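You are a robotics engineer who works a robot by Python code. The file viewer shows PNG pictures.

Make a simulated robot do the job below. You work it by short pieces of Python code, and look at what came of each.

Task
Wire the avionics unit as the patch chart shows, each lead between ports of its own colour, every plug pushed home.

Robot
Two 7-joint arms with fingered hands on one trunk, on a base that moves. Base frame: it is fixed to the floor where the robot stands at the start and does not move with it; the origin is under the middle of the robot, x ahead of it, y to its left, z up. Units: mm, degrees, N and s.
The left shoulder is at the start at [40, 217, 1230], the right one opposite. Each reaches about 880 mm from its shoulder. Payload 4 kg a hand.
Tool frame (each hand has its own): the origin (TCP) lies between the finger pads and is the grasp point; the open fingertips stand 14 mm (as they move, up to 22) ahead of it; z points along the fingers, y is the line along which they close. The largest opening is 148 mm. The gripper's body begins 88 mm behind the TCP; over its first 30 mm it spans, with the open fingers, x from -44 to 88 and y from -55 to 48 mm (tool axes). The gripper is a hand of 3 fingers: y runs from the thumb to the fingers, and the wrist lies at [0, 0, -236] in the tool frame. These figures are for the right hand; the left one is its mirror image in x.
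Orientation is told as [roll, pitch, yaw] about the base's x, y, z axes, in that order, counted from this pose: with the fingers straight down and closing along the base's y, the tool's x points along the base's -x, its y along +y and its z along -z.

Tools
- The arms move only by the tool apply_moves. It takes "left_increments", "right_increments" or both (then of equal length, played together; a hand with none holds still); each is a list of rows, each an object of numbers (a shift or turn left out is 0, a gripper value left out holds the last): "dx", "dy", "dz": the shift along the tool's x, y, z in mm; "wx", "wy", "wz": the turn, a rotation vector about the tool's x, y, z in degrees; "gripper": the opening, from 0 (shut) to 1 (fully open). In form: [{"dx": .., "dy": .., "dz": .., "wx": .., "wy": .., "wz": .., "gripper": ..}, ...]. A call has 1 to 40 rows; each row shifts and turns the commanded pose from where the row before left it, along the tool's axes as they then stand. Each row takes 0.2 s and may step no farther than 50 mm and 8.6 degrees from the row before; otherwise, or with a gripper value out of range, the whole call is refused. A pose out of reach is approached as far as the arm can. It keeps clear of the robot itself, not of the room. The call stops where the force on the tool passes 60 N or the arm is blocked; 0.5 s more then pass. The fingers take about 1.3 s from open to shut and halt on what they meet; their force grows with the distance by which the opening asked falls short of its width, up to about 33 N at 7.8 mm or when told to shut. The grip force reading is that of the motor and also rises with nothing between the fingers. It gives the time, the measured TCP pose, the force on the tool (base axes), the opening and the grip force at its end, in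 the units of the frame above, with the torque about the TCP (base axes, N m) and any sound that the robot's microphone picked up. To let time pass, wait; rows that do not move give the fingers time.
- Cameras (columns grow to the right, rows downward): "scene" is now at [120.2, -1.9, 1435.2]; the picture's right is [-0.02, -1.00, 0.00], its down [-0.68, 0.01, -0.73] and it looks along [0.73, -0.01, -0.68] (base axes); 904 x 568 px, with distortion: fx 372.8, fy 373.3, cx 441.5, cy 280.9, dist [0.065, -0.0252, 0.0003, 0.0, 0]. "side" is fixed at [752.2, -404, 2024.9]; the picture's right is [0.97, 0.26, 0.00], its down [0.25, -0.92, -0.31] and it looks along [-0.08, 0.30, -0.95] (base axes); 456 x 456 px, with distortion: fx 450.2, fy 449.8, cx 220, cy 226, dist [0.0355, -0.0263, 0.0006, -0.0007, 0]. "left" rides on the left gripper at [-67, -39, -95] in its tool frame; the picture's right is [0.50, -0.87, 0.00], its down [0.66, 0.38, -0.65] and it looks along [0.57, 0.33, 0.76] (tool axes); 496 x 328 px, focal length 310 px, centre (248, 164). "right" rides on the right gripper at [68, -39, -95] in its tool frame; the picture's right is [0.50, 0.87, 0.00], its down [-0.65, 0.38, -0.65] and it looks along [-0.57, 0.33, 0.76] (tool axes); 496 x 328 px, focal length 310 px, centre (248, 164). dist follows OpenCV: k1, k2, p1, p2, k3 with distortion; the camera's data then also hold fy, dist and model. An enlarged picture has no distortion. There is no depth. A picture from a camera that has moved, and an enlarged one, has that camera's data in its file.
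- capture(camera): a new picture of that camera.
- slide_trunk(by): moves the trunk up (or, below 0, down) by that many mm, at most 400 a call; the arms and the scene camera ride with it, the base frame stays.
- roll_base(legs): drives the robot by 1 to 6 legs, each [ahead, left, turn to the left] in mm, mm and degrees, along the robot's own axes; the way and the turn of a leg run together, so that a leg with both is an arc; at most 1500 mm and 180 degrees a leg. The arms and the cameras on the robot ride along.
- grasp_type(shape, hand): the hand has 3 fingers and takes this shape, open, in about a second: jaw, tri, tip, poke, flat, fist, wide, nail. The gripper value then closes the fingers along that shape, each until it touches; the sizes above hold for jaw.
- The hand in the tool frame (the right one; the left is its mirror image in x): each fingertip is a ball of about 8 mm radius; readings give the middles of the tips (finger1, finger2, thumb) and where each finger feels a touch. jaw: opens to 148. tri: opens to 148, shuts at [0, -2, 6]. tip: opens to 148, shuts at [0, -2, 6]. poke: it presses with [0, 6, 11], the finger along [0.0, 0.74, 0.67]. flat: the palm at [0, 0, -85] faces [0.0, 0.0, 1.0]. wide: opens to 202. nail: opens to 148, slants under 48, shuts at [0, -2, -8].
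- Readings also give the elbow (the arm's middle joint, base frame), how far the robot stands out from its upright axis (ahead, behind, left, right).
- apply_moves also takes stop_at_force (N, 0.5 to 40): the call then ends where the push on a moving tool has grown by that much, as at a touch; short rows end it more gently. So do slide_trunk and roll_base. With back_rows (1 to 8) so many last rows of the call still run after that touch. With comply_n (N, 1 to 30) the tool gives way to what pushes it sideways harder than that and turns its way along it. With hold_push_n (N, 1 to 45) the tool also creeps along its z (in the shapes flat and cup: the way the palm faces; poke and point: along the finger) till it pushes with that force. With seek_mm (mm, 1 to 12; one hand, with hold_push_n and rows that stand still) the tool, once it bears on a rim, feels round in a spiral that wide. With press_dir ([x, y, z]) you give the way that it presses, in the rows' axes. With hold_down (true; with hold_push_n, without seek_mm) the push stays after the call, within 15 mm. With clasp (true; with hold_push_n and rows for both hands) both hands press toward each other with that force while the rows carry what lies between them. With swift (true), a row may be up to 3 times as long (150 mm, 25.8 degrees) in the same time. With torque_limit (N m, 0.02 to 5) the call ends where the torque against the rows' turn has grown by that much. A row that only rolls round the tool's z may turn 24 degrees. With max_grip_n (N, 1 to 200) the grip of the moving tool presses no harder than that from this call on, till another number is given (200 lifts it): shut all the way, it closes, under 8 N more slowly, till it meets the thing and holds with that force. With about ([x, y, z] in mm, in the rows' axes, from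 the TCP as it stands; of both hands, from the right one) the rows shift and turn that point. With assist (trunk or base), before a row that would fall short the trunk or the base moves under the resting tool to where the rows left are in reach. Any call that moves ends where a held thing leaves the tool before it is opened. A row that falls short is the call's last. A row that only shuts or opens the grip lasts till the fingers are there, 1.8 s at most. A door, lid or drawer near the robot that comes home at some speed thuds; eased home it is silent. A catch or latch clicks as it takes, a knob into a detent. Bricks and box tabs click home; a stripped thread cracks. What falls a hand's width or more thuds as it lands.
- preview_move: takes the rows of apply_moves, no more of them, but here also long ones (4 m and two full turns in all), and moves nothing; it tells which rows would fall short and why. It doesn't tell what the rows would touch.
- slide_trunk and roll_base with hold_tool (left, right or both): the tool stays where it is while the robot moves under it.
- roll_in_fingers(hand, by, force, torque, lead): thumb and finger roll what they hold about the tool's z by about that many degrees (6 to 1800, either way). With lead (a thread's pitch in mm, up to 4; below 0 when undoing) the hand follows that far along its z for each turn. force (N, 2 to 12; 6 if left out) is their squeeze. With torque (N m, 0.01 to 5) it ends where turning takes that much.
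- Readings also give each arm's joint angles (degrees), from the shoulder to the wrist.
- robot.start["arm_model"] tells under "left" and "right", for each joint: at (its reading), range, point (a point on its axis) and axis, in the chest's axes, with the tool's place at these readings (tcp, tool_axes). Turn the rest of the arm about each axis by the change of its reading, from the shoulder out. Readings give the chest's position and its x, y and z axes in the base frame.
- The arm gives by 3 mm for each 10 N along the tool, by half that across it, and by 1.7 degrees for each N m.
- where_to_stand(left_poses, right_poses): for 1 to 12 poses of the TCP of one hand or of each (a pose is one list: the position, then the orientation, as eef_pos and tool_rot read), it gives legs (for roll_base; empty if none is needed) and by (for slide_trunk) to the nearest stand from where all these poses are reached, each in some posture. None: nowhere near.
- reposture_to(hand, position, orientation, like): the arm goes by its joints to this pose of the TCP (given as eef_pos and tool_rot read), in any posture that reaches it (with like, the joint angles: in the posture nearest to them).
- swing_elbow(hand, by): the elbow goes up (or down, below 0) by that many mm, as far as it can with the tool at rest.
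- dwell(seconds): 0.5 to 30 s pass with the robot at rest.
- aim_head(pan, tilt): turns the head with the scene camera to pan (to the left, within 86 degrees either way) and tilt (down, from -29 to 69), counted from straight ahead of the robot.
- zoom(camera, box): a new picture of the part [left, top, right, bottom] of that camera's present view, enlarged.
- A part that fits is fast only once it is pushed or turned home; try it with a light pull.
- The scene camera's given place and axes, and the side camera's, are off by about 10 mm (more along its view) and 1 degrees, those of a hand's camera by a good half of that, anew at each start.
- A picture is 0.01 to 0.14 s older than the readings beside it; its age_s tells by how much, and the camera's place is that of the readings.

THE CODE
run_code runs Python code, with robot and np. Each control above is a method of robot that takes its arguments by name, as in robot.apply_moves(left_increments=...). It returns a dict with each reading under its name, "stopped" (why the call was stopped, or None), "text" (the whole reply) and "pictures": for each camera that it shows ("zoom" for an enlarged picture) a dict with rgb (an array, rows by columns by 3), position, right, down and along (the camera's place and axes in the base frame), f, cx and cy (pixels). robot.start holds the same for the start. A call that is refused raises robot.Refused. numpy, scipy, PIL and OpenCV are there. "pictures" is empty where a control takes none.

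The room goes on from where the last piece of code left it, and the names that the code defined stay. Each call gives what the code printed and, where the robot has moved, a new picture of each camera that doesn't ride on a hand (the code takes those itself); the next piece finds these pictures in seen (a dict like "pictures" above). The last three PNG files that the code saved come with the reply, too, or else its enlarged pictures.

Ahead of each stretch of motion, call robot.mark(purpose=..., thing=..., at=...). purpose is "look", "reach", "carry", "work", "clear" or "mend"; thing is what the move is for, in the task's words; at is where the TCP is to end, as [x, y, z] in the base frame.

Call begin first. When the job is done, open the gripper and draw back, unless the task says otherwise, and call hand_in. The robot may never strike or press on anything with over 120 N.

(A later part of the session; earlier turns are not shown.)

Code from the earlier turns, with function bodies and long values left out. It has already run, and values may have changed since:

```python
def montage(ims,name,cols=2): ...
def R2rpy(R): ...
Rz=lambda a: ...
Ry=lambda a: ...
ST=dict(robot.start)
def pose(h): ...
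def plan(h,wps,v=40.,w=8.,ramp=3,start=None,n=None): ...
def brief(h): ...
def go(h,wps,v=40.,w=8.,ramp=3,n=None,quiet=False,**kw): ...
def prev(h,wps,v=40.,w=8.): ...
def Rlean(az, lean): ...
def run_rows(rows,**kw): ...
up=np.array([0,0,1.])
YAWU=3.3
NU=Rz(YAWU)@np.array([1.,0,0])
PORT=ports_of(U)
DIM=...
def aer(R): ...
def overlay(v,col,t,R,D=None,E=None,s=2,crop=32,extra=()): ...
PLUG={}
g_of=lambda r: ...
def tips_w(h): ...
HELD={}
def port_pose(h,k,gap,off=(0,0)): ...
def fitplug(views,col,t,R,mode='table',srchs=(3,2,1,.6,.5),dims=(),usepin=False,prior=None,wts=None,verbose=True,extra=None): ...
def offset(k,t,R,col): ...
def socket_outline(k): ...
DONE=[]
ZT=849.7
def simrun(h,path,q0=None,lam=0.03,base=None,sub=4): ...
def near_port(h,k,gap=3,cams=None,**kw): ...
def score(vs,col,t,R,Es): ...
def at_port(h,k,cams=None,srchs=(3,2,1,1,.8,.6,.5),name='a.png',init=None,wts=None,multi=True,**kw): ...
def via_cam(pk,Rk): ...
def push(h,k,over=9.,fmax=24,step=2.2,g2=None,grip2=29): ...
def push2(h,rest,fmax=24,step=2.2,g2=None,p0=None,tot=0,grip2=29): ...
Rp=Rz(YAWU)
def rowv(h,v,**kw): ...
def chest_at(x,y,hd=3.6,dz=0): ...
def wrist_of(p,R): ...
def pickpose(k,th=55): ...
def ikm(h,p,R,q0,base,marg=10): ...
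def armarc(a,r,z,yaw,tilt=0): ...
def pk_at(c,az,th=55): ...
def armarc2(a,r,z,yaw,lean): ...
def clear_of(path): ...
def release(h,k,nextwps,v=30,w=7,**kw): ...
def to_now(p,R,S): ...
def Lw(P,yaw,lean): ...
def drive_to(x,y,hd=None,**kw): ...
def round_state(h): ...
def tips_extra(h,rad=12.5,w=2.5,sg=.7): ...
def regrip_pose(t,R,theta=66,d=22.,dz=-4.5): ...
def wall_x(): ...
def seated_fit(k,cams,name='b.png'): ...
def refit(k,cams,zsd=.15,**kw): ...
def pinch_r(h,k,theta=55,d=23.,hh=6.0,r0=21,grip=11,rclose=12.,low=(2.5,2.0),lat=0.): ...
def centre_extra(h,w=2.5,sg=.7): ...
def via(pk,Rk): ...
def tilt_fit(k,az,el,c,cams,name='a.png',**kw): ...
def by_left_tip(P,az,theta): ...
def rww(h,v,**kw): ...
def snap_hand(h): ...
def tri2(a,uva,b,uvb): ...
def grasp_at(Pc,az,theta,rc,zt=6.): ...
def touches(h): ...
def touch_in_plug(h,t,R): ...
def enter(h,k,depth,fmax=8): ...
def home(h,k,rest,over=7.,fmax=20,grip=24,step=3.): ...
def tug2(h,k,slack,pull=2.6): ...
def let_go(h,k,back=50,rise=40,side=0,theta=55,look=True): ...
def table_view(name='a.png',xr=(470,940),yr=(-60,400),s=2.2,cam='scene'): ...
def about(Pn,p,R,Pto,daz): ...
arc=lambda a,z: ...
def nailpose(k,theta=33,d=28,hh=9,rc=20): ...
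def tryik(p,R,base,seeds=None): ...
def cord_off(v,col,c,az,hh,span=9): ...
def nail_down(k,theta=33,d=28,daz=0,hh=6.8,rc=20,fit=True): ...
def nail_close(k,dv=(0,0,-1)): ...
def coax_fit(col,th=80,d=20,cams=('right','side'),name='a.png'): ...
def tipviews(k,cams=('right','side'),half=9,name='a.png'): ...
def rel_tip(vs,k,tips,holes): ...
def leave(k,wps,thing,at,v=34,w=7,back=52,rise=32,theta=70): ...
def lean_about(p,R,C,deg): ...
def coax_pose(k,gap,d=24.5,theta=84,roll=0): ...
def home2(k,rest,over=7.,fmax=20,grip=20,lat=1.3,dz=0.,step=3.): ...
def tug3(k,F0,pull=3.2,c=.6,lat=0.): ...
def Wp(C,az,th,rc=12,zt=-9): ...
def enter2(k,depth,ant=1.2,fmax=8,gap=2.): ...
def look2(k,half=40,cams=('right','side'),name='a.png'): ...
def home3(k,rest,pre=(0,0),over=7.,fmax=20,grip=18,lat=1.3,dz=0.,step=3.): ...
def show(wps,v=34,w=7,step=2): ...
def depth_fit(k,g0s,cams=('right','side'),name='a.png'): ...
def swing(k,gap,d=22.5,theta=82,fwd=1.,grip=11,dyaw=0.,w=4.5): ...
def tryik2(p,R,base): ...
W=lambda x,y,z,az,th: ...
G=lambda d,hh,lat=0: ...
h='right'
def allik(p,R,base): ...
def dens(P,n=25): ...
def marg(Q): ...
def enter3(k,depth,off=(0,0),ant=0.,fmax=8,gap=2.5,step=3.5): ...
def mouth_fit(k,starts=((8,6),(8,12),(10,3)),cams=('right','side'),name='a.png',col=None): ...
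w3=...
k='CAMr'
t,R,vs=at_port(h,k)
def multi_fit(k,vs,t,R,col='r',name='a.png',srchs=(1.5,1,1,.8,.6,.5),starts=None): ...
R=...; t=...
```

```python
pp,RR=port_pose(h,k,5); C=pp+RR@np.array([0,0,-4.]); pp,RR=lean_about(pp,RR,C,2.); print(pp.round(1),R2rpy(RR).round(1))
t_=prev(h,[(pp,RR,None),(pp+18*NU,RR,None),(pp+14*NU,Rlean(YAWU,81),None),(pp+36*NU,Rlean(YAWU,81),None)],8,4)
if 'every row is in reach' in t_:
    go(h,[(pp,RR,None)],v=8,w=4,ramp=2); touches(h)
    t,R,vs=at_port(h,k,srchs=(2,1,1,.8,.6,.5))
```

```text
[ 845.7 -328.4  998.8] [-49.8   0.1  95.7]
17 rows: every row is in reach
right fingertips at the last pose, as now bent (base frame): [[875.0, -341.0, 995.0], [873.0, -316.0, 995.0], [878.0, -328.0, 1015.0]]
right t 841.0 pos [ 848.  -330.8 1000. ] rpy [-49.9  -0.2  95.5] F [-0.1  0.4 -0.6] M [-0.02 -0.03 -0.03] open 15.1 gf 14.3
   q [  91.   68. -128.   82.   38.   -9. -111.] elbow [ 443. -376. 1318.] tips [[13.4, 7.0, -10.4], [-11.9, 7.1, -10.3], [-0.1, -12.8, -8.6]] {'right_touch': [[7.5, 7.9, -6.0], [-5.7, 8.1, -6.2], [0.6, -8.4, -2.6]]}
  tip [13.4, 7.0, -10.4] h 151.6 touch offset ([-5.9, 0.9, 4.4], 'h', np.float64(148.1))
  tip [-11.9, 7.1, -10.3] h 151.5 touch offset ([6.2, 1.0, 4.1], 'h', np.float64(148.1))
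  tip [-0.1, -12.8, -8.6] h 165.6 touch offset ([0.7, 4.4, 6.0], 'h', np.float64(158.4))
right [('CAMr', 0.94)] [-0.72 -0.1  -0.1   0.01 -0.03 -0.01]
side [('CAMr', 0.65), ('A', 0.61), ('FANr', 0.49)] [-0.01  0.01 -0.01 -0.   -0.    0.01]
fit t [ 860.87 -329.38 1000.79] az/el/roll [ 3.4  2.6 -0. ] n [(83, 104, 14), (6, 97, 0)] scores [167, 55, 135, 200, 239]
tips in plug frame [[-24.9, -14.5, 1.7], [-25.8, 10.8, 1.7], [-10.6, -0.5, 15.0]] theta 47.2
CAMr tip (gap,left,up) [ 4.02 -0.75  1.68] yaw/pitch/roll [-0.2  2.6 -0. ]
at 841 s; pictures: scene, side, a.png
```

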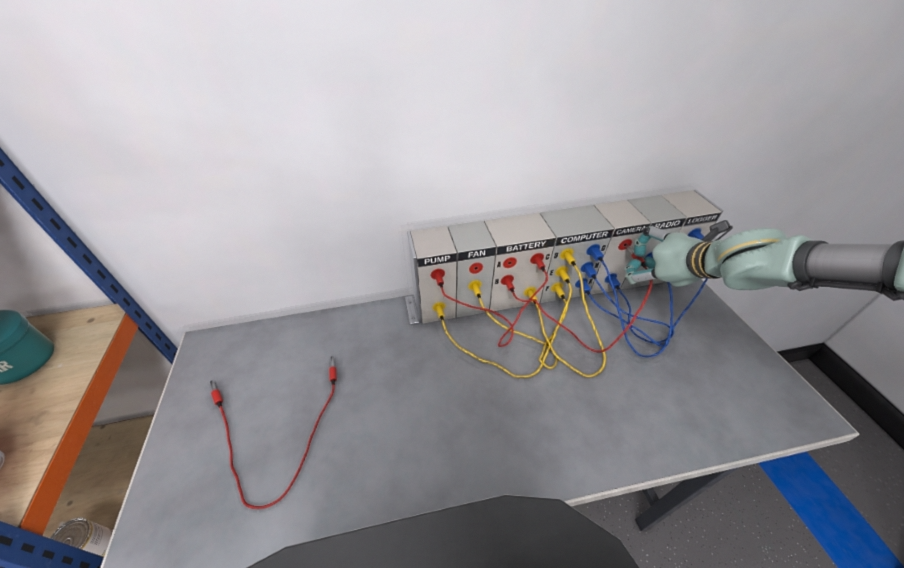

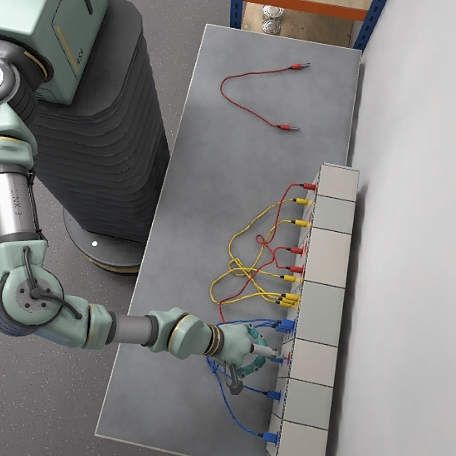

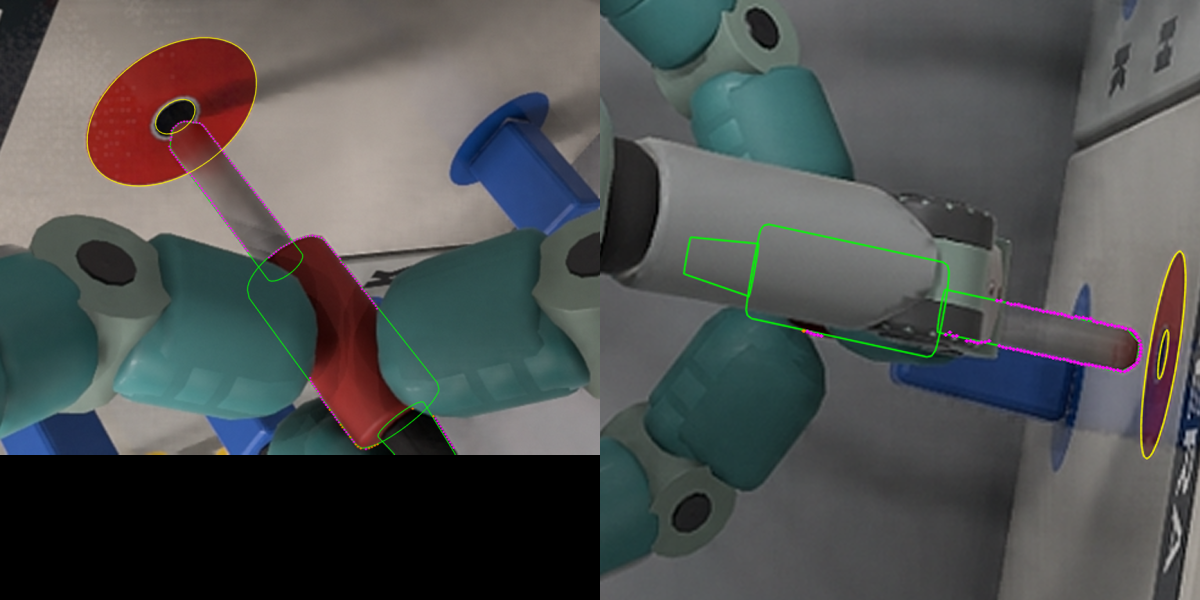

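```python
ok,dep=enter3(k,14.5,gap=3.); brief(h); touches(h)
t,R=mouth_fit(k,starts=((12,0),(14,1),(10,2),(16,0))); print('tips rel port',((tips_w(h)-PORT[k])@Rp).round(1).tolist())
```

```text
correction [1.  0.6 0.3] 2.7 1
entered: depth [13.2  1.3 -0.3] of 14.5 F [-3.  -0.4  0.2]
right t 842.8 pos [ 865.  -327.8 1000. ] rpy [-47.3   0.1  96. ] F [-3.  -0.6  0.2] M [-0.03 -0.01  0.  ] open 15.8 gf 14.0
   q [  99.   60. -143.   76.   45.   -3. -113.] elbow [ 472. -353. 1338.] tips [[12.7, 6.4, -9.9], [-11.3, 6.1, -10.3], [-0.5, -10.0, -11.8]] {'right_touch': [[5.5, 6.7, -5.5], [-5.3, 7.2, -5.3], [1.2, -5.2, -5.7]]}
  tip [12.7, 6.4, -9.9] h 152.3 touch offset ([-7.2, 0.3, 4.4], 'h', np.float64(149.1))
  tip [-11.3, 6.1, -10.3] h 152.8 touch offset ([6.0, 1.1, 5.0], 'h', np.float64(148.6))
  tip [-0.5, -10.0, -11.8] h 165.7 touch offset ([1.7, 4.8, 6.1], 'h', np.float64(158.0))
12 0 83 depth 14.4 [-0.2  0.1  0. ]
14 1 83 depth 14.4 [-0.2  0.2  0. ]
10 2 84 depth 14.4 [-0.2  0.1  0. ]
16 0 83 depth 14.4 [-0.2  0.2  0. ]
tips in plug frame [[-25.2, -12.7, 1.6], [-26.3, 11.3, 2.1], [-16.0, 0.9, 14.9]]
touch in plug frame [[-22.5, -5.4, -1.6], [-23.1, 5.4, -2.1], [-14.7, -0.7, 7.2]]
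tips rel port [[-40.1, -12.5, 1.6], [-41.1, 11.5, 2.0], [-30.9, 1.1, 14.9]]
at 843 s; pictures: scene, side, a.png
```

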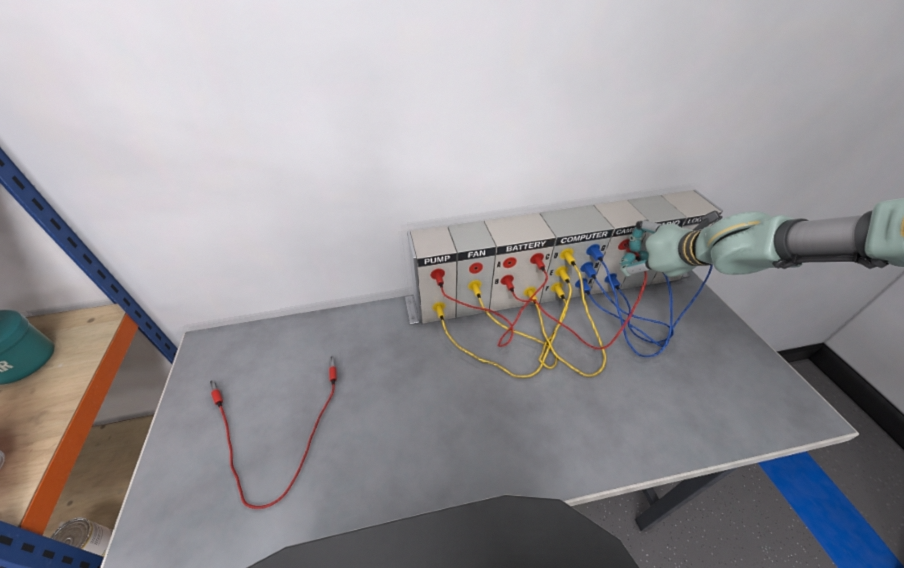

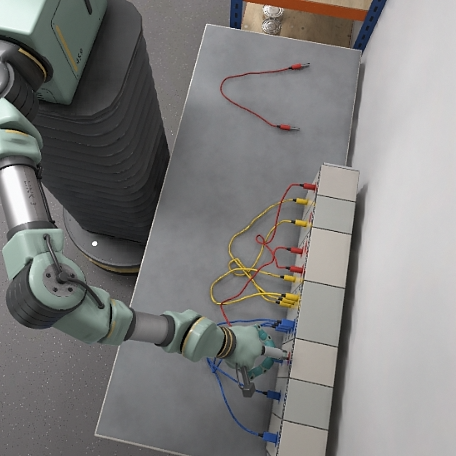

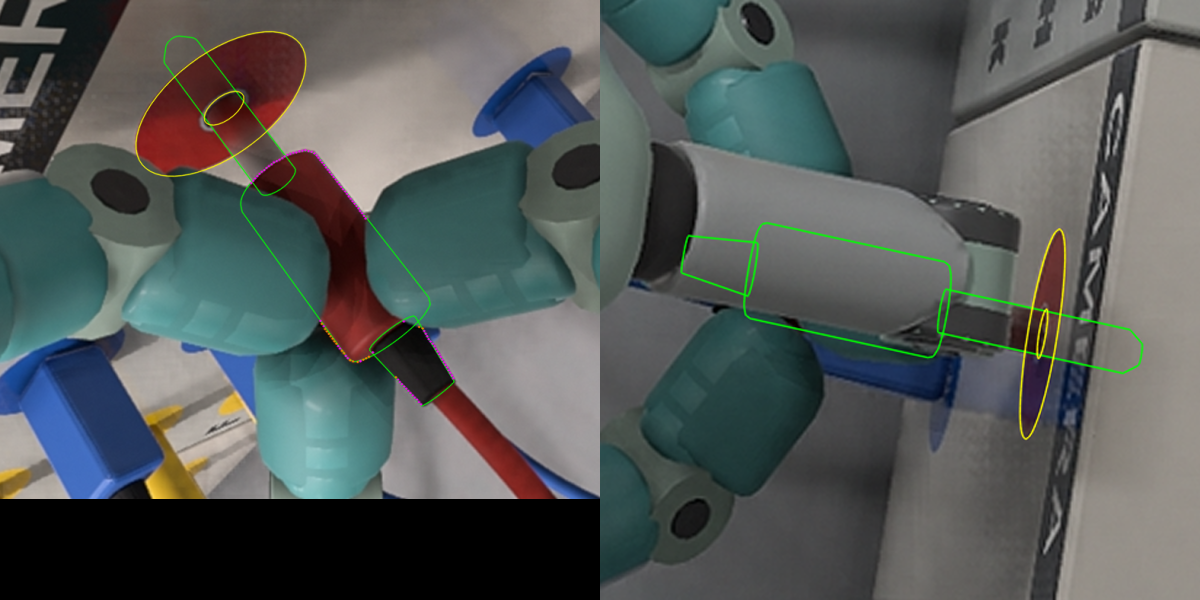

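```python
X=PORT[k]-(14.8+21.)*NU; R2=Rlean(YAWU,82); p2=X+NU-R2@np.array([0,0.,-4.5])
show([(p2,R2,None),(p2+22*NU,R2,None)],5,4.5,2); r=prev(h,[(p2,R2,None),(p2+22*NU,R2,None)],5,4.5)
if 'every row is in reach' in r:
    swing(k,14.8,d=21.)
    t,R=mouth_fit(k,starts=((14,0),(16,1),(12,0)))
```

```text
[  96.   61. -138.   76.   44.   -4. -113.] 0.0 [ 470. -356. 1329.]
[  77.   67. -109.   78.   31.   -9. -110.] 0.0 [ 436. -373. 1282.]
[  47.   68.  -71.   79.    9.  -10. -102.] 0.0 [ 403. -376. 1224.]
[  24.   61.  -40.   77.   -9.   -6. -101.] 0.0 [ 376. -360. 1162.]
[  14.   50.  -17.   73.  -20.    3. -109.] 0.0 [ 360. -324. 1102.]
[  16.   48.  -17.   71.  -22.    5. -111.] 0.0 [ 369. -317. 1097.]
[  18.   48.  -19.   69.  -22.    6. -111.] 0.0 [ 379. -313. 1098.]
[  19.   47.  -19.   68.  -22.    6. -111.] 0.0 [ 383. -312. 1099.]
[  19.   47.  -19.   68.  -22.    6. -111.] 0.0
15 rows: every row is in reach
right fingertips at the last pose, as now bent (base frame): [[878.0, -341.0, 996.0], [876.0, -316.0, 996.0], [877.0, -328.0, 1012.0]]
STOP: stopped in row 7 (right hand): the held thing left the tool; the commanded pose is now the measured one ['stopped in row 7 (right hand): the held thing left the tool; the commanded pose is now the measured one']
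right t 844.6 pos [ 866.1 -327.4  999.5] rpy [-64.8   0.3  94.9] F [-0.3 -0.9  0.4] M [0.02 0.02 0.01] open 15.3 gf 11.4
   q [ 43.  68. -67.  80.   3. -10. -98.] elbow [ 400. -377. 1216.] tips [[13.1, 4.4, -10.3], [-12.4, 3.9, -11.1], [0.2, -11.1, -12.3]] {'right_touch': [[7.0, 5.4, -6.8], [-6.5, 5.8, -7.8], [0.7, -5.0, -4.6]]}
  tip [13.1, 4.4, -10.3] h 150.3 touch offset ([-6.1, 1.0, 3.5], 'h', np.float64(147.8))
  tip [-12.4, 3.9, -11.1] h 150.9 touch offset ([5.9, 1.9, 3.3], 'h', np.float64(147.8))
  tip [0.2, -11.1, -12.3] h 165.1 touch offset ([0.5, 6.1, 7.7], 'h', np.float64(156.3))
tips rel port [[-38.7, -12.3, -0.5], [-39.8, 13.2, 0.2], [-34.2, 0.7, 14.3]] F [-0.4 -0.9  0.4]
14 0 112 depth 14.8 [-2.1  2.2  0. ]
16 1 113 depth 14.9 [-2.1  2.2  0.1]
12 0 113 depth 14.8 [-2.1  2.2  0. ]
tips in plug frame [[-23.9, -13.8, 1.0], [-25.9, 11.7, 1.7], [-19.3, -0.5, 15.6]]
touch in plug frame [[-21.6, -7.5, -1.6], [-23.5, 5.9, -1.5], [-15.3, -0.8, 6.6]]
at 845 s; pictures: scene, side, a.png
```

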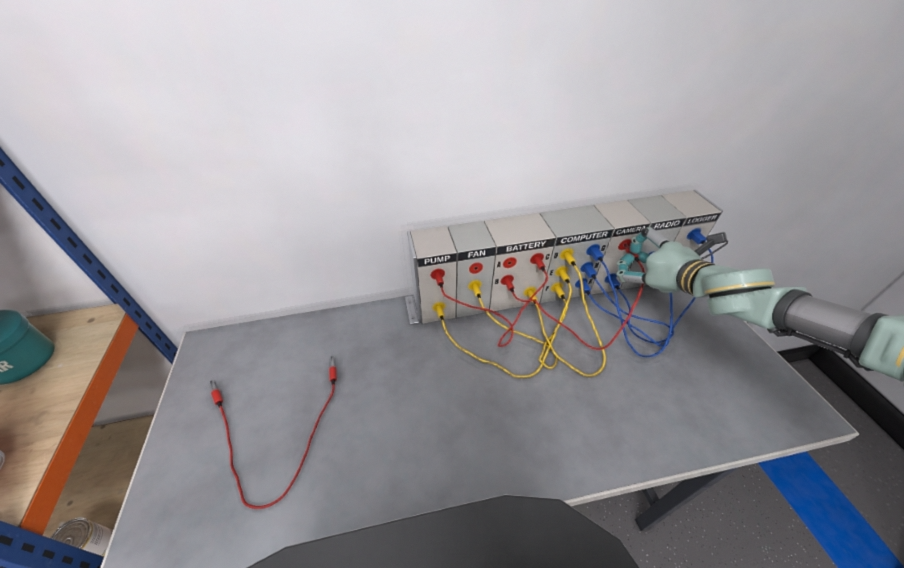

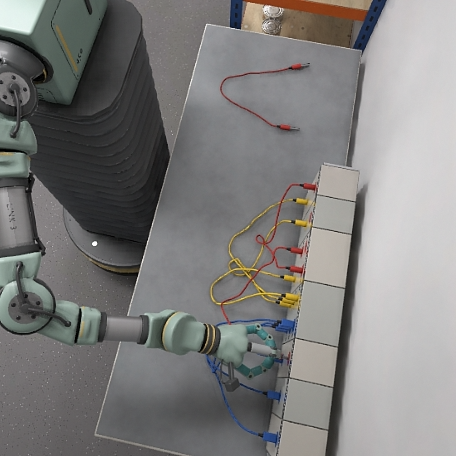

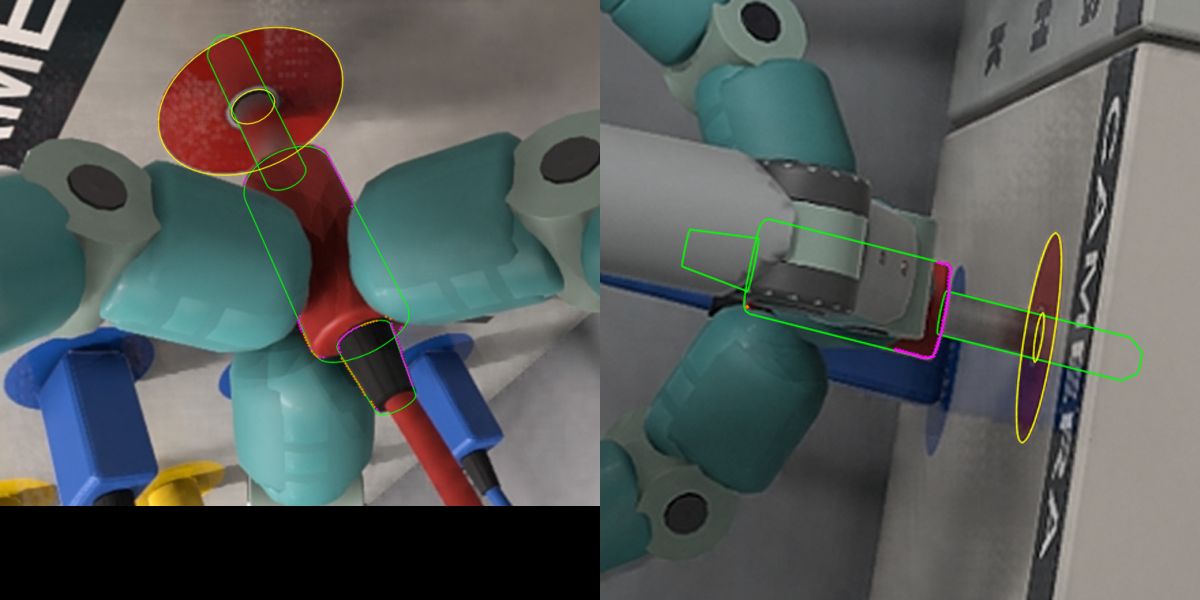

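```python
swing(k,14.4,d=21.,fwd=.6)
t,R=mouth_fit(k,starts=((14,0),(16,1),(12,0)))
```

```text
right t 846.1 pos [ 863.8 -328.8 1000.5] rpy [-81.4   0.   93.7] F [ 1.6  0.  -0.2] M [-0.02  0.02  0.05] open 14.7 gf 10.9
   q [  13.   50.  -16.   75.  -26.    3. -105.] elbow [ 357. -323. 1099.] tips [[13.1, 4.4, -10.3], [-12.4, 3.9, -11.1], [0.2, -11.1, -12.3]] {'right_touch': [[7.4, 5.5, -7.3], [-6.4, 5.2, -7.8], [-0.7, -3.8, -10.0]]}
  tip [13.1, 4.4, -10.3] h 148.0 touch offset ([-5.7, 1.1, 3.0], 'h', np.float64(146.5))
  tip [-12.4, 3.9, -11.1] h 148.6 touch offset ([6.0, 1.3, 3.3], 'h', np.float64(146.8))
  tip [0.2, -11.1, -12.3] h 163.6 touch offset ([-0.9, 7.3, 2.3], 'h', np.float64(156.1))
tips rel port [[-41.1, -13.4, -2.8], [-41.8, 12.1, -2.2], [-40.7, -0.5, 12.9]] F [ 1.6 -0.1 -0.2]
14 0 112 depth 14.8 [-1.7  2.2  0. ]
16 1 113 depth 14.8 [-1.7  2.2  0. ]
12 0 113 depth 14.8 [-1.7  2.2  0. ]
tips in plug frame [[-26.3, -14.6, -1.2], [-27.8, 10.9, -0.5], [-25.7, -1.7, 14.4]]
touch in plug frame [[-23.7, -8.8, -2.8], [-24.6, 5.0, -2.4], [-24.9, -0.8, 6.8]]
at 846 s; pictures: scene, side, a.png
```

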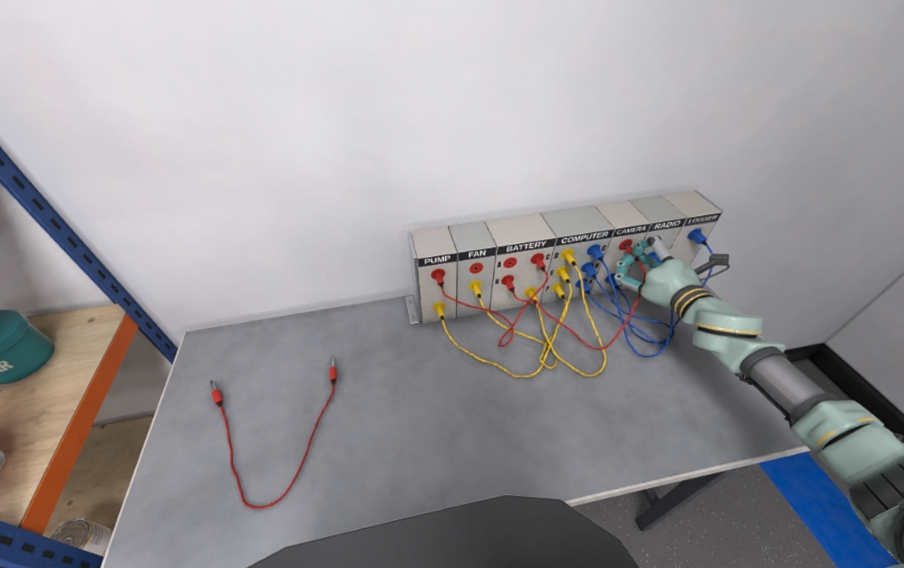

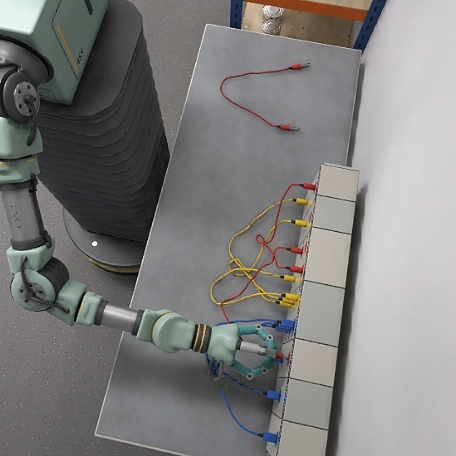

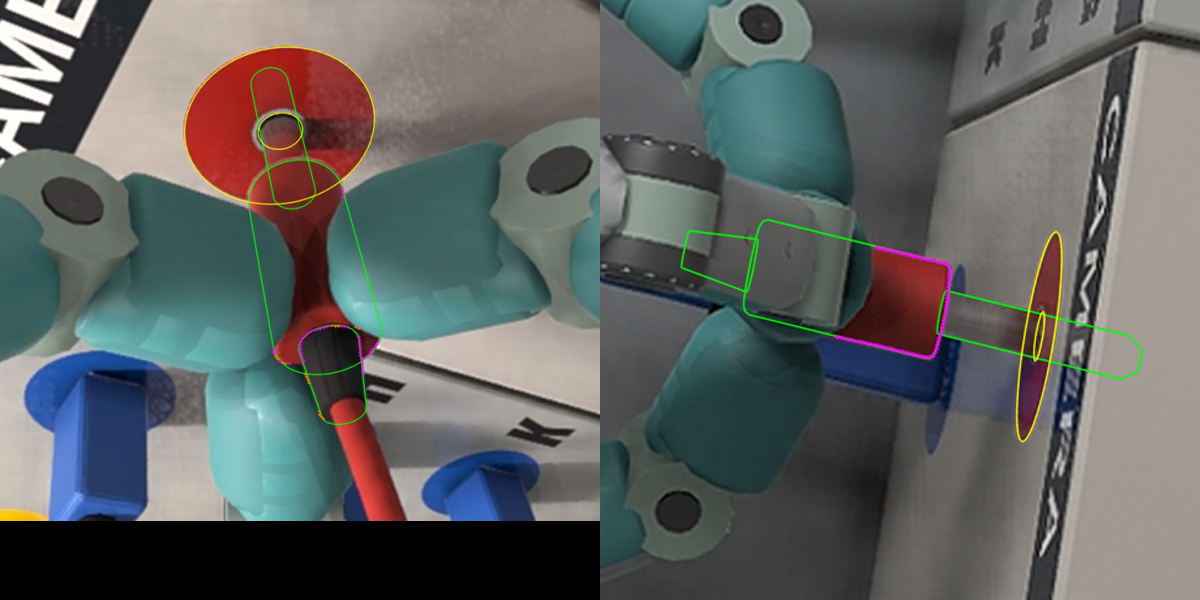

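```python
ok,F=home3(k,14.4,pre=(-.6,0.),lat=1.0,step=3.2,grip=21,over=8.5); print(ok)
if ok: tug3(k,F[0],pull=5.,lat=1.0,c=.62)
t,R,vs=seated_fit(k,('side',),name='b.png'); look2(k)
```

```text
pushed: adv [17.3  0.8 -0.8] of 14.4 F [-9.7 -0.5  1. ] gf 21.1 tips rel port [[-24.1, -12.5, -3.6], [-24.8, 12.6, -3.7], [-24.7, 0.4, 11.3]]
False
CAMr front of the body off the face by 0.5
at 848 s; pictures: scene, side, b.png, a.png
```

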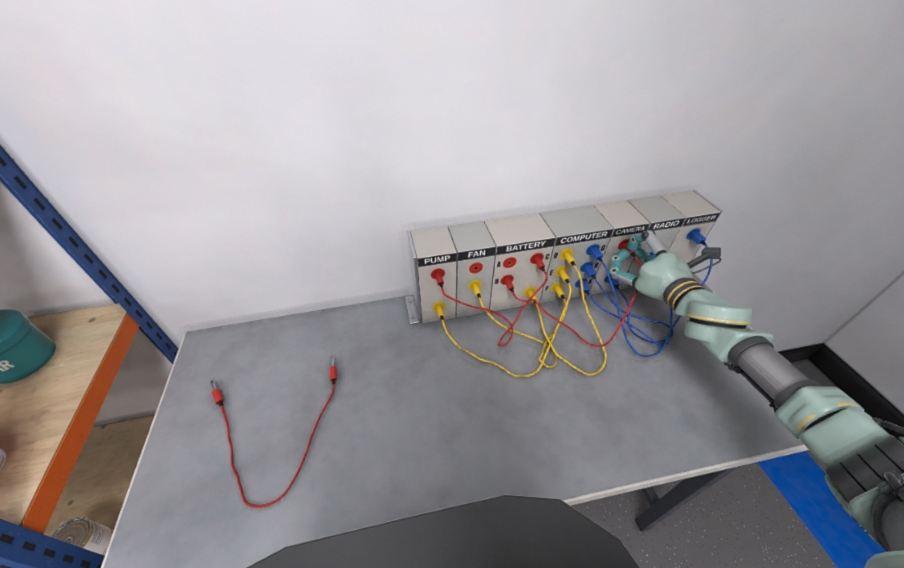

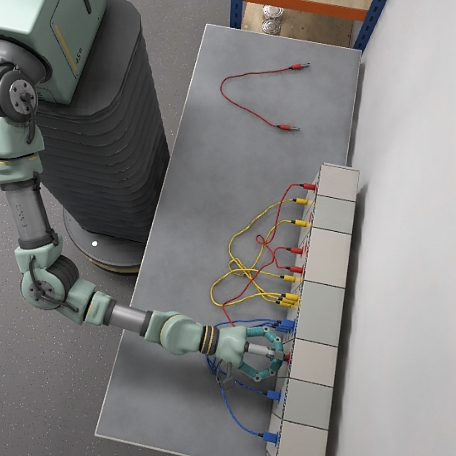

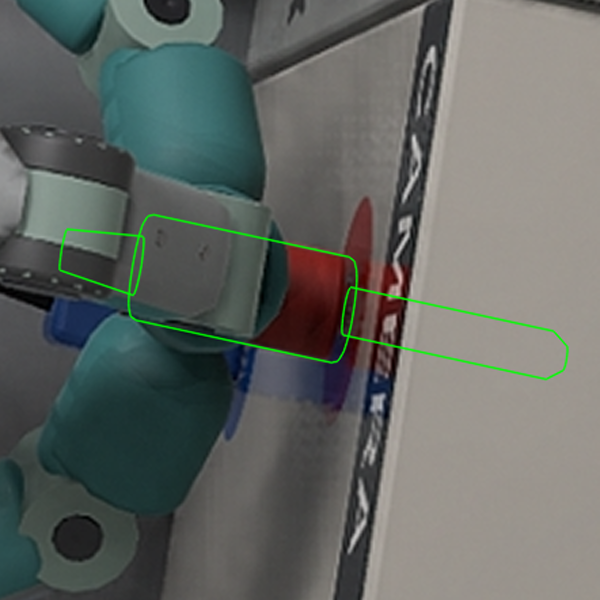

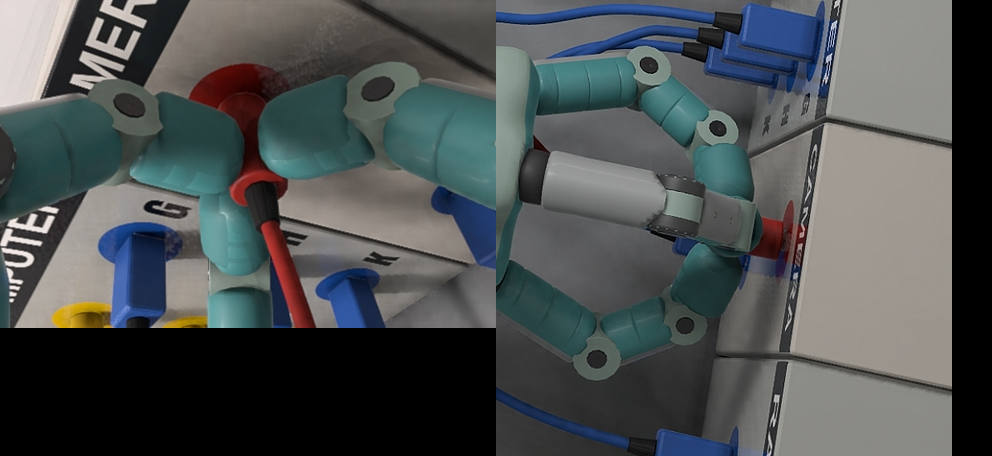

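```python
rows=[rowv(h,[0,0,.2],gripper=g_of(8.)),rowv(h,[2.2,0,.2]),rowv(h,[2.2,0,0]),rowv(h,[2.0,0,0]),dict(dx=0.),dict(dx=0.)]
p0=pose(h)[0]; ST.pop(h+'_mean force',None); res=run_rows({h:rows},stop_at_force=10,max_grip_n=24); F=Rp.T@np.array(ST.get(h+'_mean force',ST[h+'_wrist_force']))
print((Rp.T@(pose(h)[0]-p0)).round(1),F.round(1),ST[h+'_finger_force'],((tips_w(h)-PORT[k])@Rp).round(1).tolist())
if 'snap' in res['text']: tug3(k,F[0],pull=4.5,lat=.6,c=.62)
t,R,vs=seated_fit(k,('side',),name='b.png')
```

```text
STOP: None ['heard: snap']
[ 2.8 -1.4  2.1] [-15.3  -0.1  -0.5] 24.3 [[-21.3, -13.9, -1.5], [-22.0, 11.2, -1.5], [-21.8, -1.0, 13.5]]
pull: moved [-0.6  0.3 -2.4] F [ 4.1 -1.1  0.2]
CAMr front of the body off the face by 2.3
at 851 s; pictures: scene, side, b.png
```

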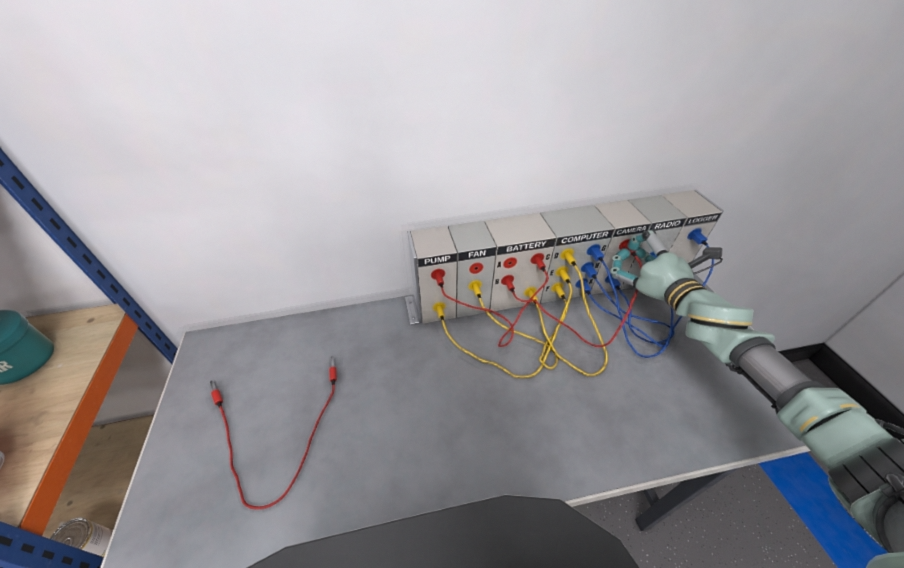

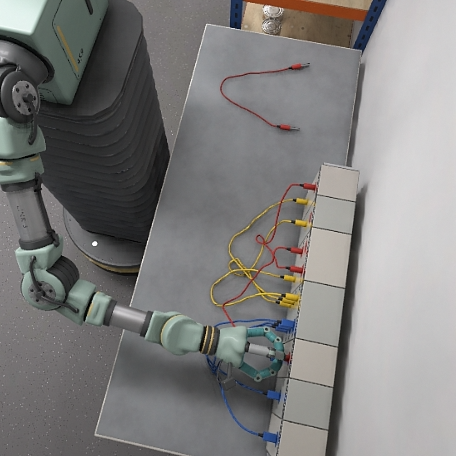

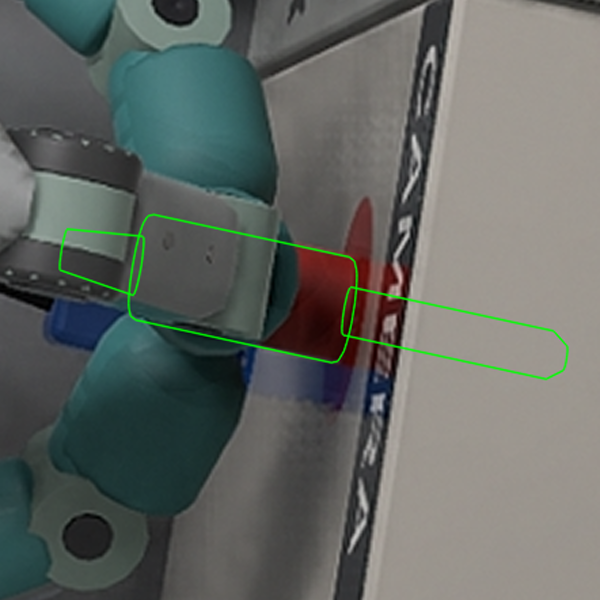

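```python
DONE.append('CAMr'); k='R3a'
ims=refit(k,('side','scene'),usepin=True,zsd=.1)
gp,gR=nailpose(k,d=26.3); hov=gp+[0,0,36]; p,R=pose(h); az0=np.degrees(np.arctan2(R[1,2],R[0,2]))
for stand in [(210.9,162.3),(205,250),(200,320)]:
    base=chest_at(*stand,2.8,92); print('stand',stand)
    print('  R3a',allik(gp,gR,base))
    p_,R_=grasp_at([745,310,ZT+7],90,33,20,-8); print('  R3b',allik(p_,R_,base))
    p_=PORT['A']-16*NU; print('  A',tryik2(p_,Rlean(3.6,82),base))
```

```text
fit t [775.07 316.76 856.7 ] az/el/roll [5.86 0.   0.  ] n [(101, 55, 13), (144, 77, 41)] rms 0.32 sd [0.11 0.04 0.09 0.01 0.01 0.12] {}
stand (210.9, 162.3)
  R3a {(-1, -1): (16, [55, -7, -90, 64, 48, -85, -75], [552.0, 43.0, 1121.0]), (1, 1): (9, [36, -14, -54, 65, 148, 90, 27], [475.0, 73.0, 1052.0]), (1, -1): (10, [74, -13, -125, 65, -150, 66, 85], [588.0, 77.0, 1214.0])}
  R3b {(1, -1): (24, [61, 1, -90, 52, -103, 54, -60], [580.0, -10.0, 1149.0]), (-1, 1): (23, [67, 0, -105, 52, 118, -45, 144], [594.0, -6.0, 1176.0]), (1, 1): (0, [37, -23, 0, 52, 164, 99, -105], [481.0, 106.0, 1075.0])}
  A [(46, [52, 48, -92, 98, -20, -66, -48]), (46, [50, 48, -88, 98, -21, -65, -51])]
stand (205, 250)
  R3a {(-1, -1): (30, [55, 7, -90, 80, 49, -87, -74], [557.0, 41.0, 1117.0]), (1, 1): (18, [28, -5, -43, 80, 145, 94, 13], [441.0, 104.0, 1016.0]), (1, -1): (10, [80, -3, -132, 80, -154, 63, 96], [608.0, 97.0, 1243.0])}
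  R3b {(1, -1): (37, [61, 14, -89, 63, -103, 55, -62], [573.0, -4.0, 1149.0]), (-1, 1): (35, [71, 12, -112, 63, 125, -39, 137], [598.0, 7.0, 1199.0]), (1, 1): (3, [34, -20, 10, 63, 154, 114, -122], [467.0, 168.0, 1054.0])}
  A [(51, [53, 56, -92, 93, -31, -54, -40]), (51, [52, 56, -91, 93, -31, -54, -41])]
stand (200, 320)
  R3a {(-1, -1): (40, [56, 17, -91, 88, 48, -83, -75], [551.0, 45.0, 1126.0]), (1, 1): (19, [22, -3, -30, 88, 145, 95, -1], [407.0, 151.0, 996.0]), (1, -1): (4, [82, 6, -134, 88, -160, 61, 99], [610.0, 107.0, 1254.0])}
  R3b {(1, -1): (46, [61, 23, -89, 67, -99, 55, -69], [560.0, 12.0, 1156.0]), (-1, 1): (36, [67, 22, -101, 67, 119, -47, 136], [573.0, 15.0, 1181.0]), (1, 1): (8, [34, -15, 15, 67, 150, 123, -133], [466.0, 208.0, 1046.0])}
  A [(59, [50, 60, -88, 85, -44, -43, -31]), (59, [43, 60, -77, 85, -46, -39, -37])]
at 851 s; pictures: 3082_zoom.png, 3084_zoom.png
```

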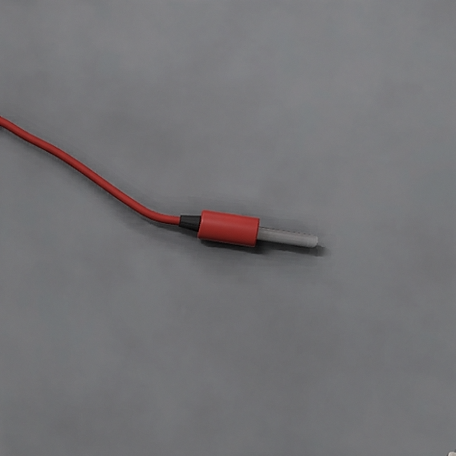

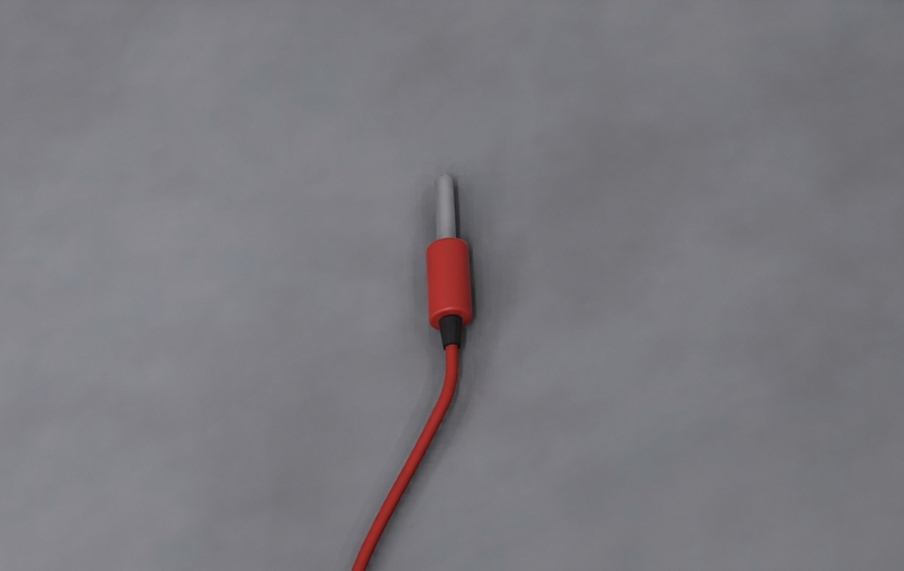

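```python
wl=[W(775,-290,1062,4,60),W(738,-60,1075,5,50),W(735,190,1005,6,37),(hov+[-2,-12,28],gR,g_of(27)),(hov,gR,None)]
full=[(p-22*NU+6*up,R,None),(p-52*NU+34*up,Rlean(az0,70),None)]+wl
path=plan(h,full+[(gp,gR,None)],42,7); Q,Er,El=simrun(h,path)
for q,e,el in list(zip(Q,Er,El))[::2]: print(q.round(),round(e,1),el.round())
print(Q[-1].round(),El[-1].round())
Cg=PORT['A']-(29.2+13+22)*NU
w3=[Wp([748,310,884],6,37),Wp([742,245,955],6,46),Wp([745,120,1035],5,52),Wp([770,-20,1040],4,53),Wp(Cg+[0,0,2],3.6,52)]
path2=plan(h,w3,32,7.6,start=(gp,gR)); Q2,Er2,El2=simrun(h,path2,q0=Q[-1]); print(len(path2))
for q,e,el in list(zip(Q2,Er2,El2))[::3]: print(q.round(),round(e,1),el.round())
print(Q2[-1].round())
r=prev(h,full+[(gp,gR,None)],42,7)
```

```text
[  16.   49.  -17.   71.  -27.    5. -105.] 0.0 [ 370. -318. 1100.]
[ 15.  64. -31.  85. -13.  -9. -94.] 0.0 [ 349. -372. 1170.]
[ 31.  81. -56. 105.  16. -25. -98.] 0.0 [ 336. -408. 1271.]
[  37.   80.  -58.  120.   33.  -47. -100.] 0.0 [ 344. -407. 1272.]
[ 41.  71. -58. 130.  41. -70. -93.] 0.0 [ 385. -386. 1235.]
[ 47.  57. -60. 134.  51. -94. -84.] 0.0 [ 446. -339. 1191.]
[  51.   42.  -64.  132.   60. -114.  -73.] 0.0 [ 507. -267. 1160.]
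[  53.   28.  -67.  125.   65. -124.  -66.] 0.0 [ 544. -188. 1138.]
[  53.   16.  -71.  113.   65. -125.  -64.] 0.0 [ 558. -113. 1123.]
[  53.    5.  -74.   97.   59. -118.  -68.] 0.0 [ 561.  -42. 1119.]
[  53.   -5.  -78.   76.   51. -101.  -76.] 0.0 [ 553.   20. 1121.]
[ 51.  -9. -82.  64.  44. -88. -80.] 0.0 [ 538.   44. 1111.]
[ 51.  -9. -83.  62.  43. -86. -80.] [ 536.   46. 1109.]
19
[ 51.  -8. -83.  64.  42. -87. -78.] 0.0 [ 536.   42. 1108.]
[  50.    1.  -81.   87.   39. -102.  -70.] 0.0 [ 543.  -15. 1099.]
[  50.   11.  -77.  106.   41. -113.  -67.] 0.0 [ 546.  -84. 1101.]
[  51.   23.  -73.  119.   45. -117.  -67.] 0.0 [ 542. -157. 1117.]
[  51.   38.  -72.  125.   43. -105.  -72.] 0.0 [ 516. -244. 1146.]
[ 52.  50. -72. 120.  38. -85. -82.] 0.0 [ 482. -306. 1180.]
[ 52.  51. -73. 111.  35. -72. -89.] 0.0 [ 478. -311. 1182.]
[ 52.  51. -73. 111.  35. -72. -89.]
24 rows: every row is in reach
right fingertips at the last pose, as now bent (base frame): [[751.0, 303.0, 863.0], [749.0, 327.0, 864.0], [761.0, 316.0, 873.0]]
at 851 s; pictures: scene, side
```

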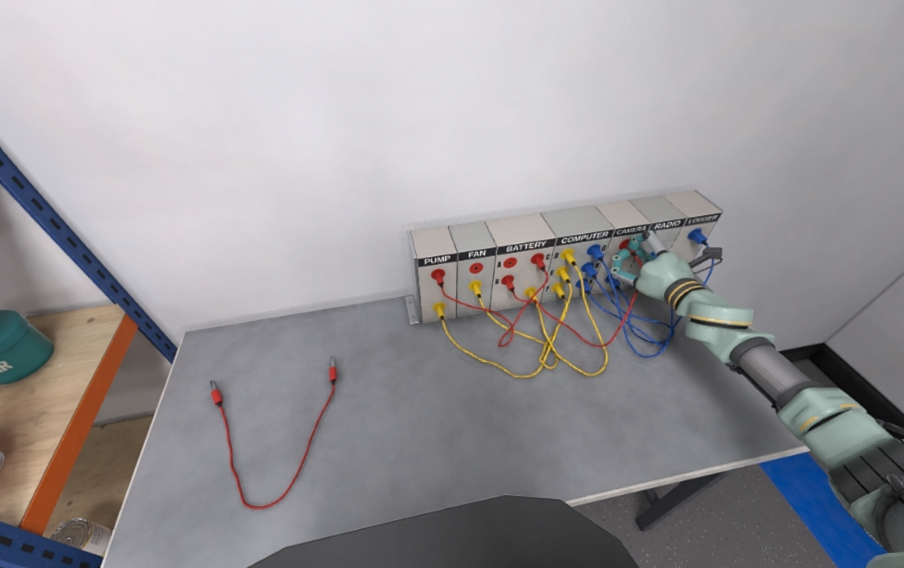

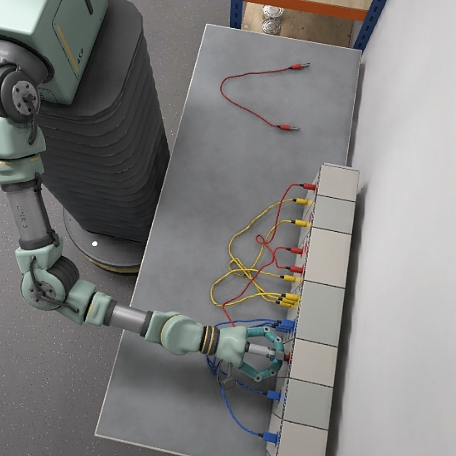

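```python
leave('CAMr',[W(790,-305,1052,4,64)],'nearer plug of the last red lead',gp,v=28,w=6,back=52,rise=34)
wl=[W(742,-70,1075,5,50),W(735,190,1005,6,37),(hov+[-2,-12,28],gR,g_of(27)),(hov,gR,None)]
seated_fit('CAMr',('side',));
r=prev(h,wl+[(gp,gR,None)],42,7)
if 'every row is in reach' in r:
    go(h,wl,v=42,w=7)
    ims=refit(k,(h,),usepin=True,zsd=.05); montage(ims,'a.png',1)
    seated_fit('CAMr',('side','scene'));
```

```text
right t 855.6 pos [ 785.  -304.4 1052.3] rpy [-64.3   0.1  94. ] F [0.4 0.5 1.1] M [ 0.   -0.02  0.02] open 31.4 gf 0.0
   q [ 23.  81. -48. 106.   8. -25. -92.] elbow [ 332. -412. 1264.] tips [[20.3, 11.8, -7.6], [-19.8, 12.4, -8.5], [-0.3, -23.9, -8.1]] {}
CAMr front of the body off the face by -0.1
20 rows: every row is in reach
right fingertips at the last pose, as now bent (base frame): [[751.0, 295.0, 858.0], [746.0, 335.0, 859.0], [779.0, 318.0, 878.0]]
right t 859.9 pos [762.6 314.6 894.3] rpy [-32.9   0.   96.1] F [-0.9  0.3 -0.1] M [-0.04 -0.01  0.01] open 36.9 gf 0.0
   q [ 52.  -7. -78.  70.  46. -95. -79.] elbow [ 543.   36. 1110.] tips [[22.9, 14.4, -8.3], [-22.5, 13.9, -8.7], [0.3, -27.3, -8.6]] {}
fit t [775.43 317.46 856.72] az/el/roll [ 5.74  0.   -0.  ] n [(134, 96, 1)] rms 0.4 sd [0.04 0.04 0.05 0.01 0.01 0.08] {}
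CAMr front of the body off the face by -0.0
at 860 s; pictures: scene, side, a.png, b.png
```

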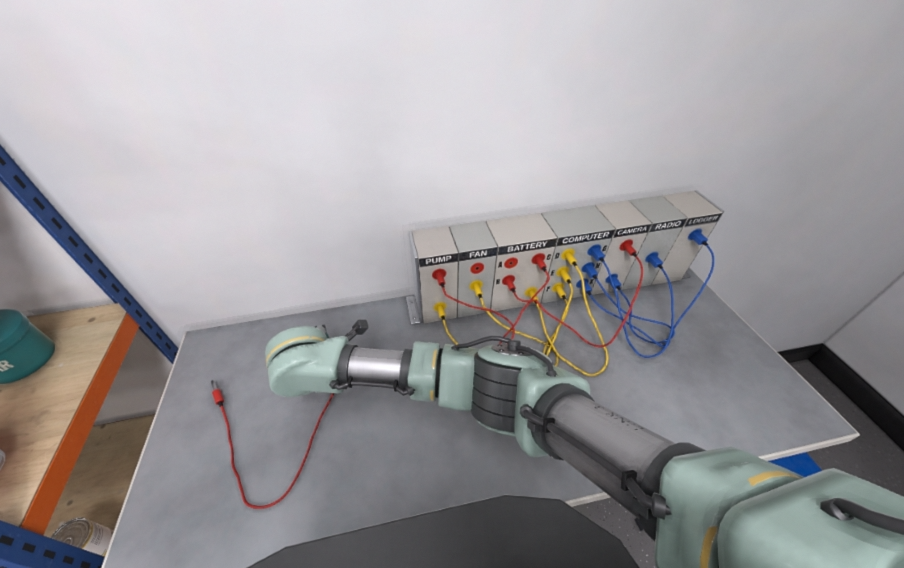

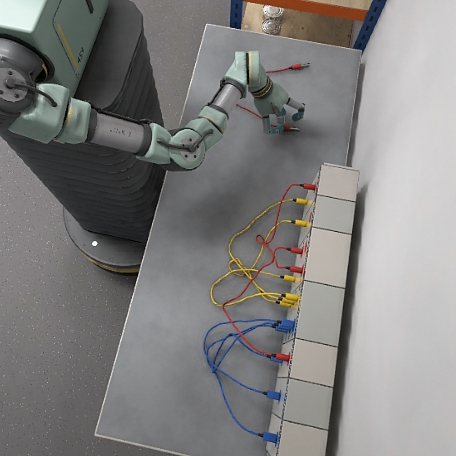

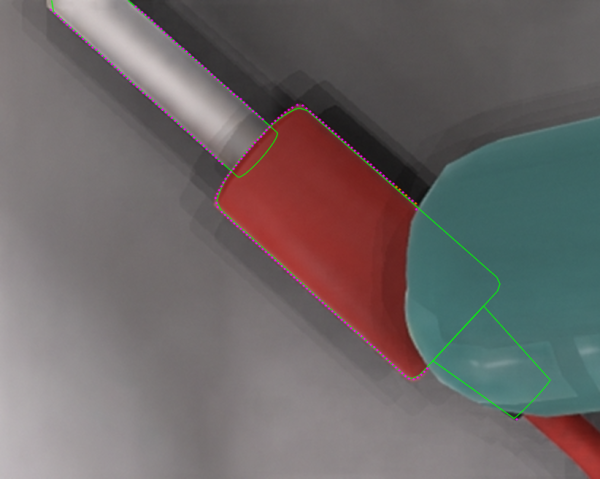

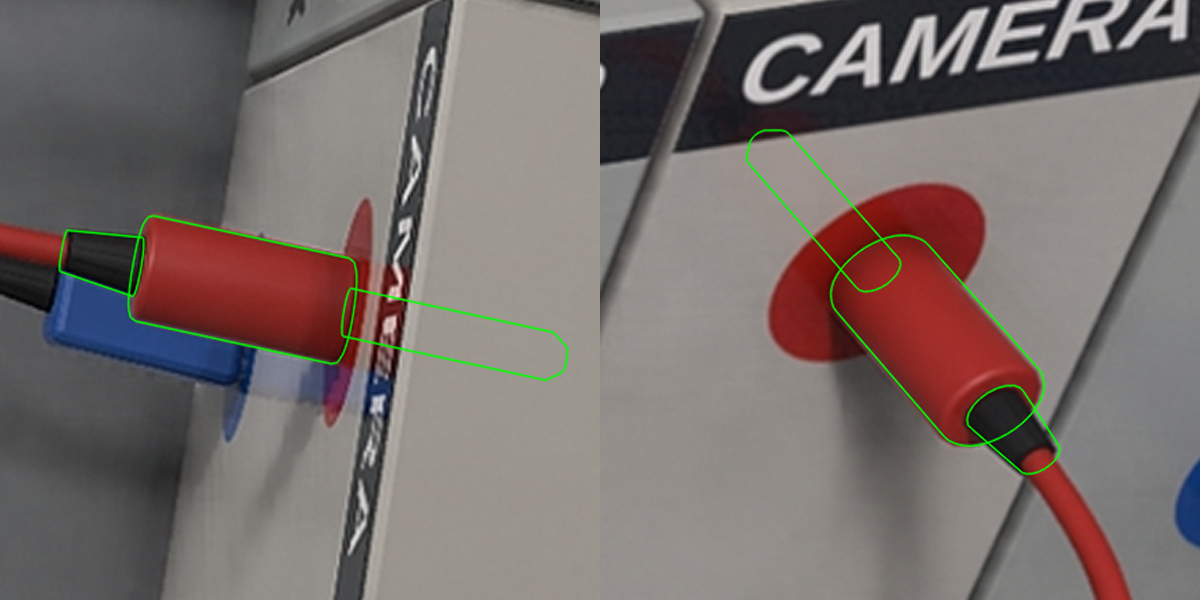

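```python
nail_down(k,d=26.3,fit=False,hh=7.2)
montage(refit(k,(h,),usepin=True,zsd=.05),'a.png',1); t,R=PLUG[k]; tp=(tips_w(h)-t)@R; print(tp.round(1))
```

```text
right t 862.3 pos [762.6 318.1 856.8] rpy [-33.3  -0.1  95.7] F [ 0.3 -0.4  5.9] M [ 0.01  0.15 -0.02] open 23.5 gf 0.1
   q [ 50.  -9. -81.  63.  41. -87. -80.] elbow [ 535.   42. 1103.] tips [[17.5, 9.0, -7.9], [-17.3, 8.9, -9.7], [0.3, -19.7, -8.2]] {'right_touch': [[35.5, 23.7, -8.2], [-35.8, 23.2, -7.9], None]}
  tip [17.5, 9.0, -7.9] h 8.7 touch offset ([18.0, 14.7, -0.3], 'h', np.float64(0.9))
  tip [-17.3, 8.9, -9.7] h 10.4 touch offset ([-18.5, 14.3, 1.8], 'h', np.float64(1.0))
  tip [0.3, -19.7, -8.2] h 24.8 touch offset None
tips in plug frame [[-24.6, -15.6, 1.7], [-25.5, 19.2, 3.3], [-0.7, 1.6, 17.7]]
fit t [775.74 319.9  856.71] az/el/roll [5.19 0.   0.  ] n [(114, 71, 0)] rms 0.59 sd [0.07 0.05 0.05 0.01 0.01 0.13] {}
[[-24.9 -18.2   1.7]
 [-26.2  16.6   3.3]
 [ -1.3  -0.8  17.8]]
at 862 s; pictures: scene, side, a.png
```

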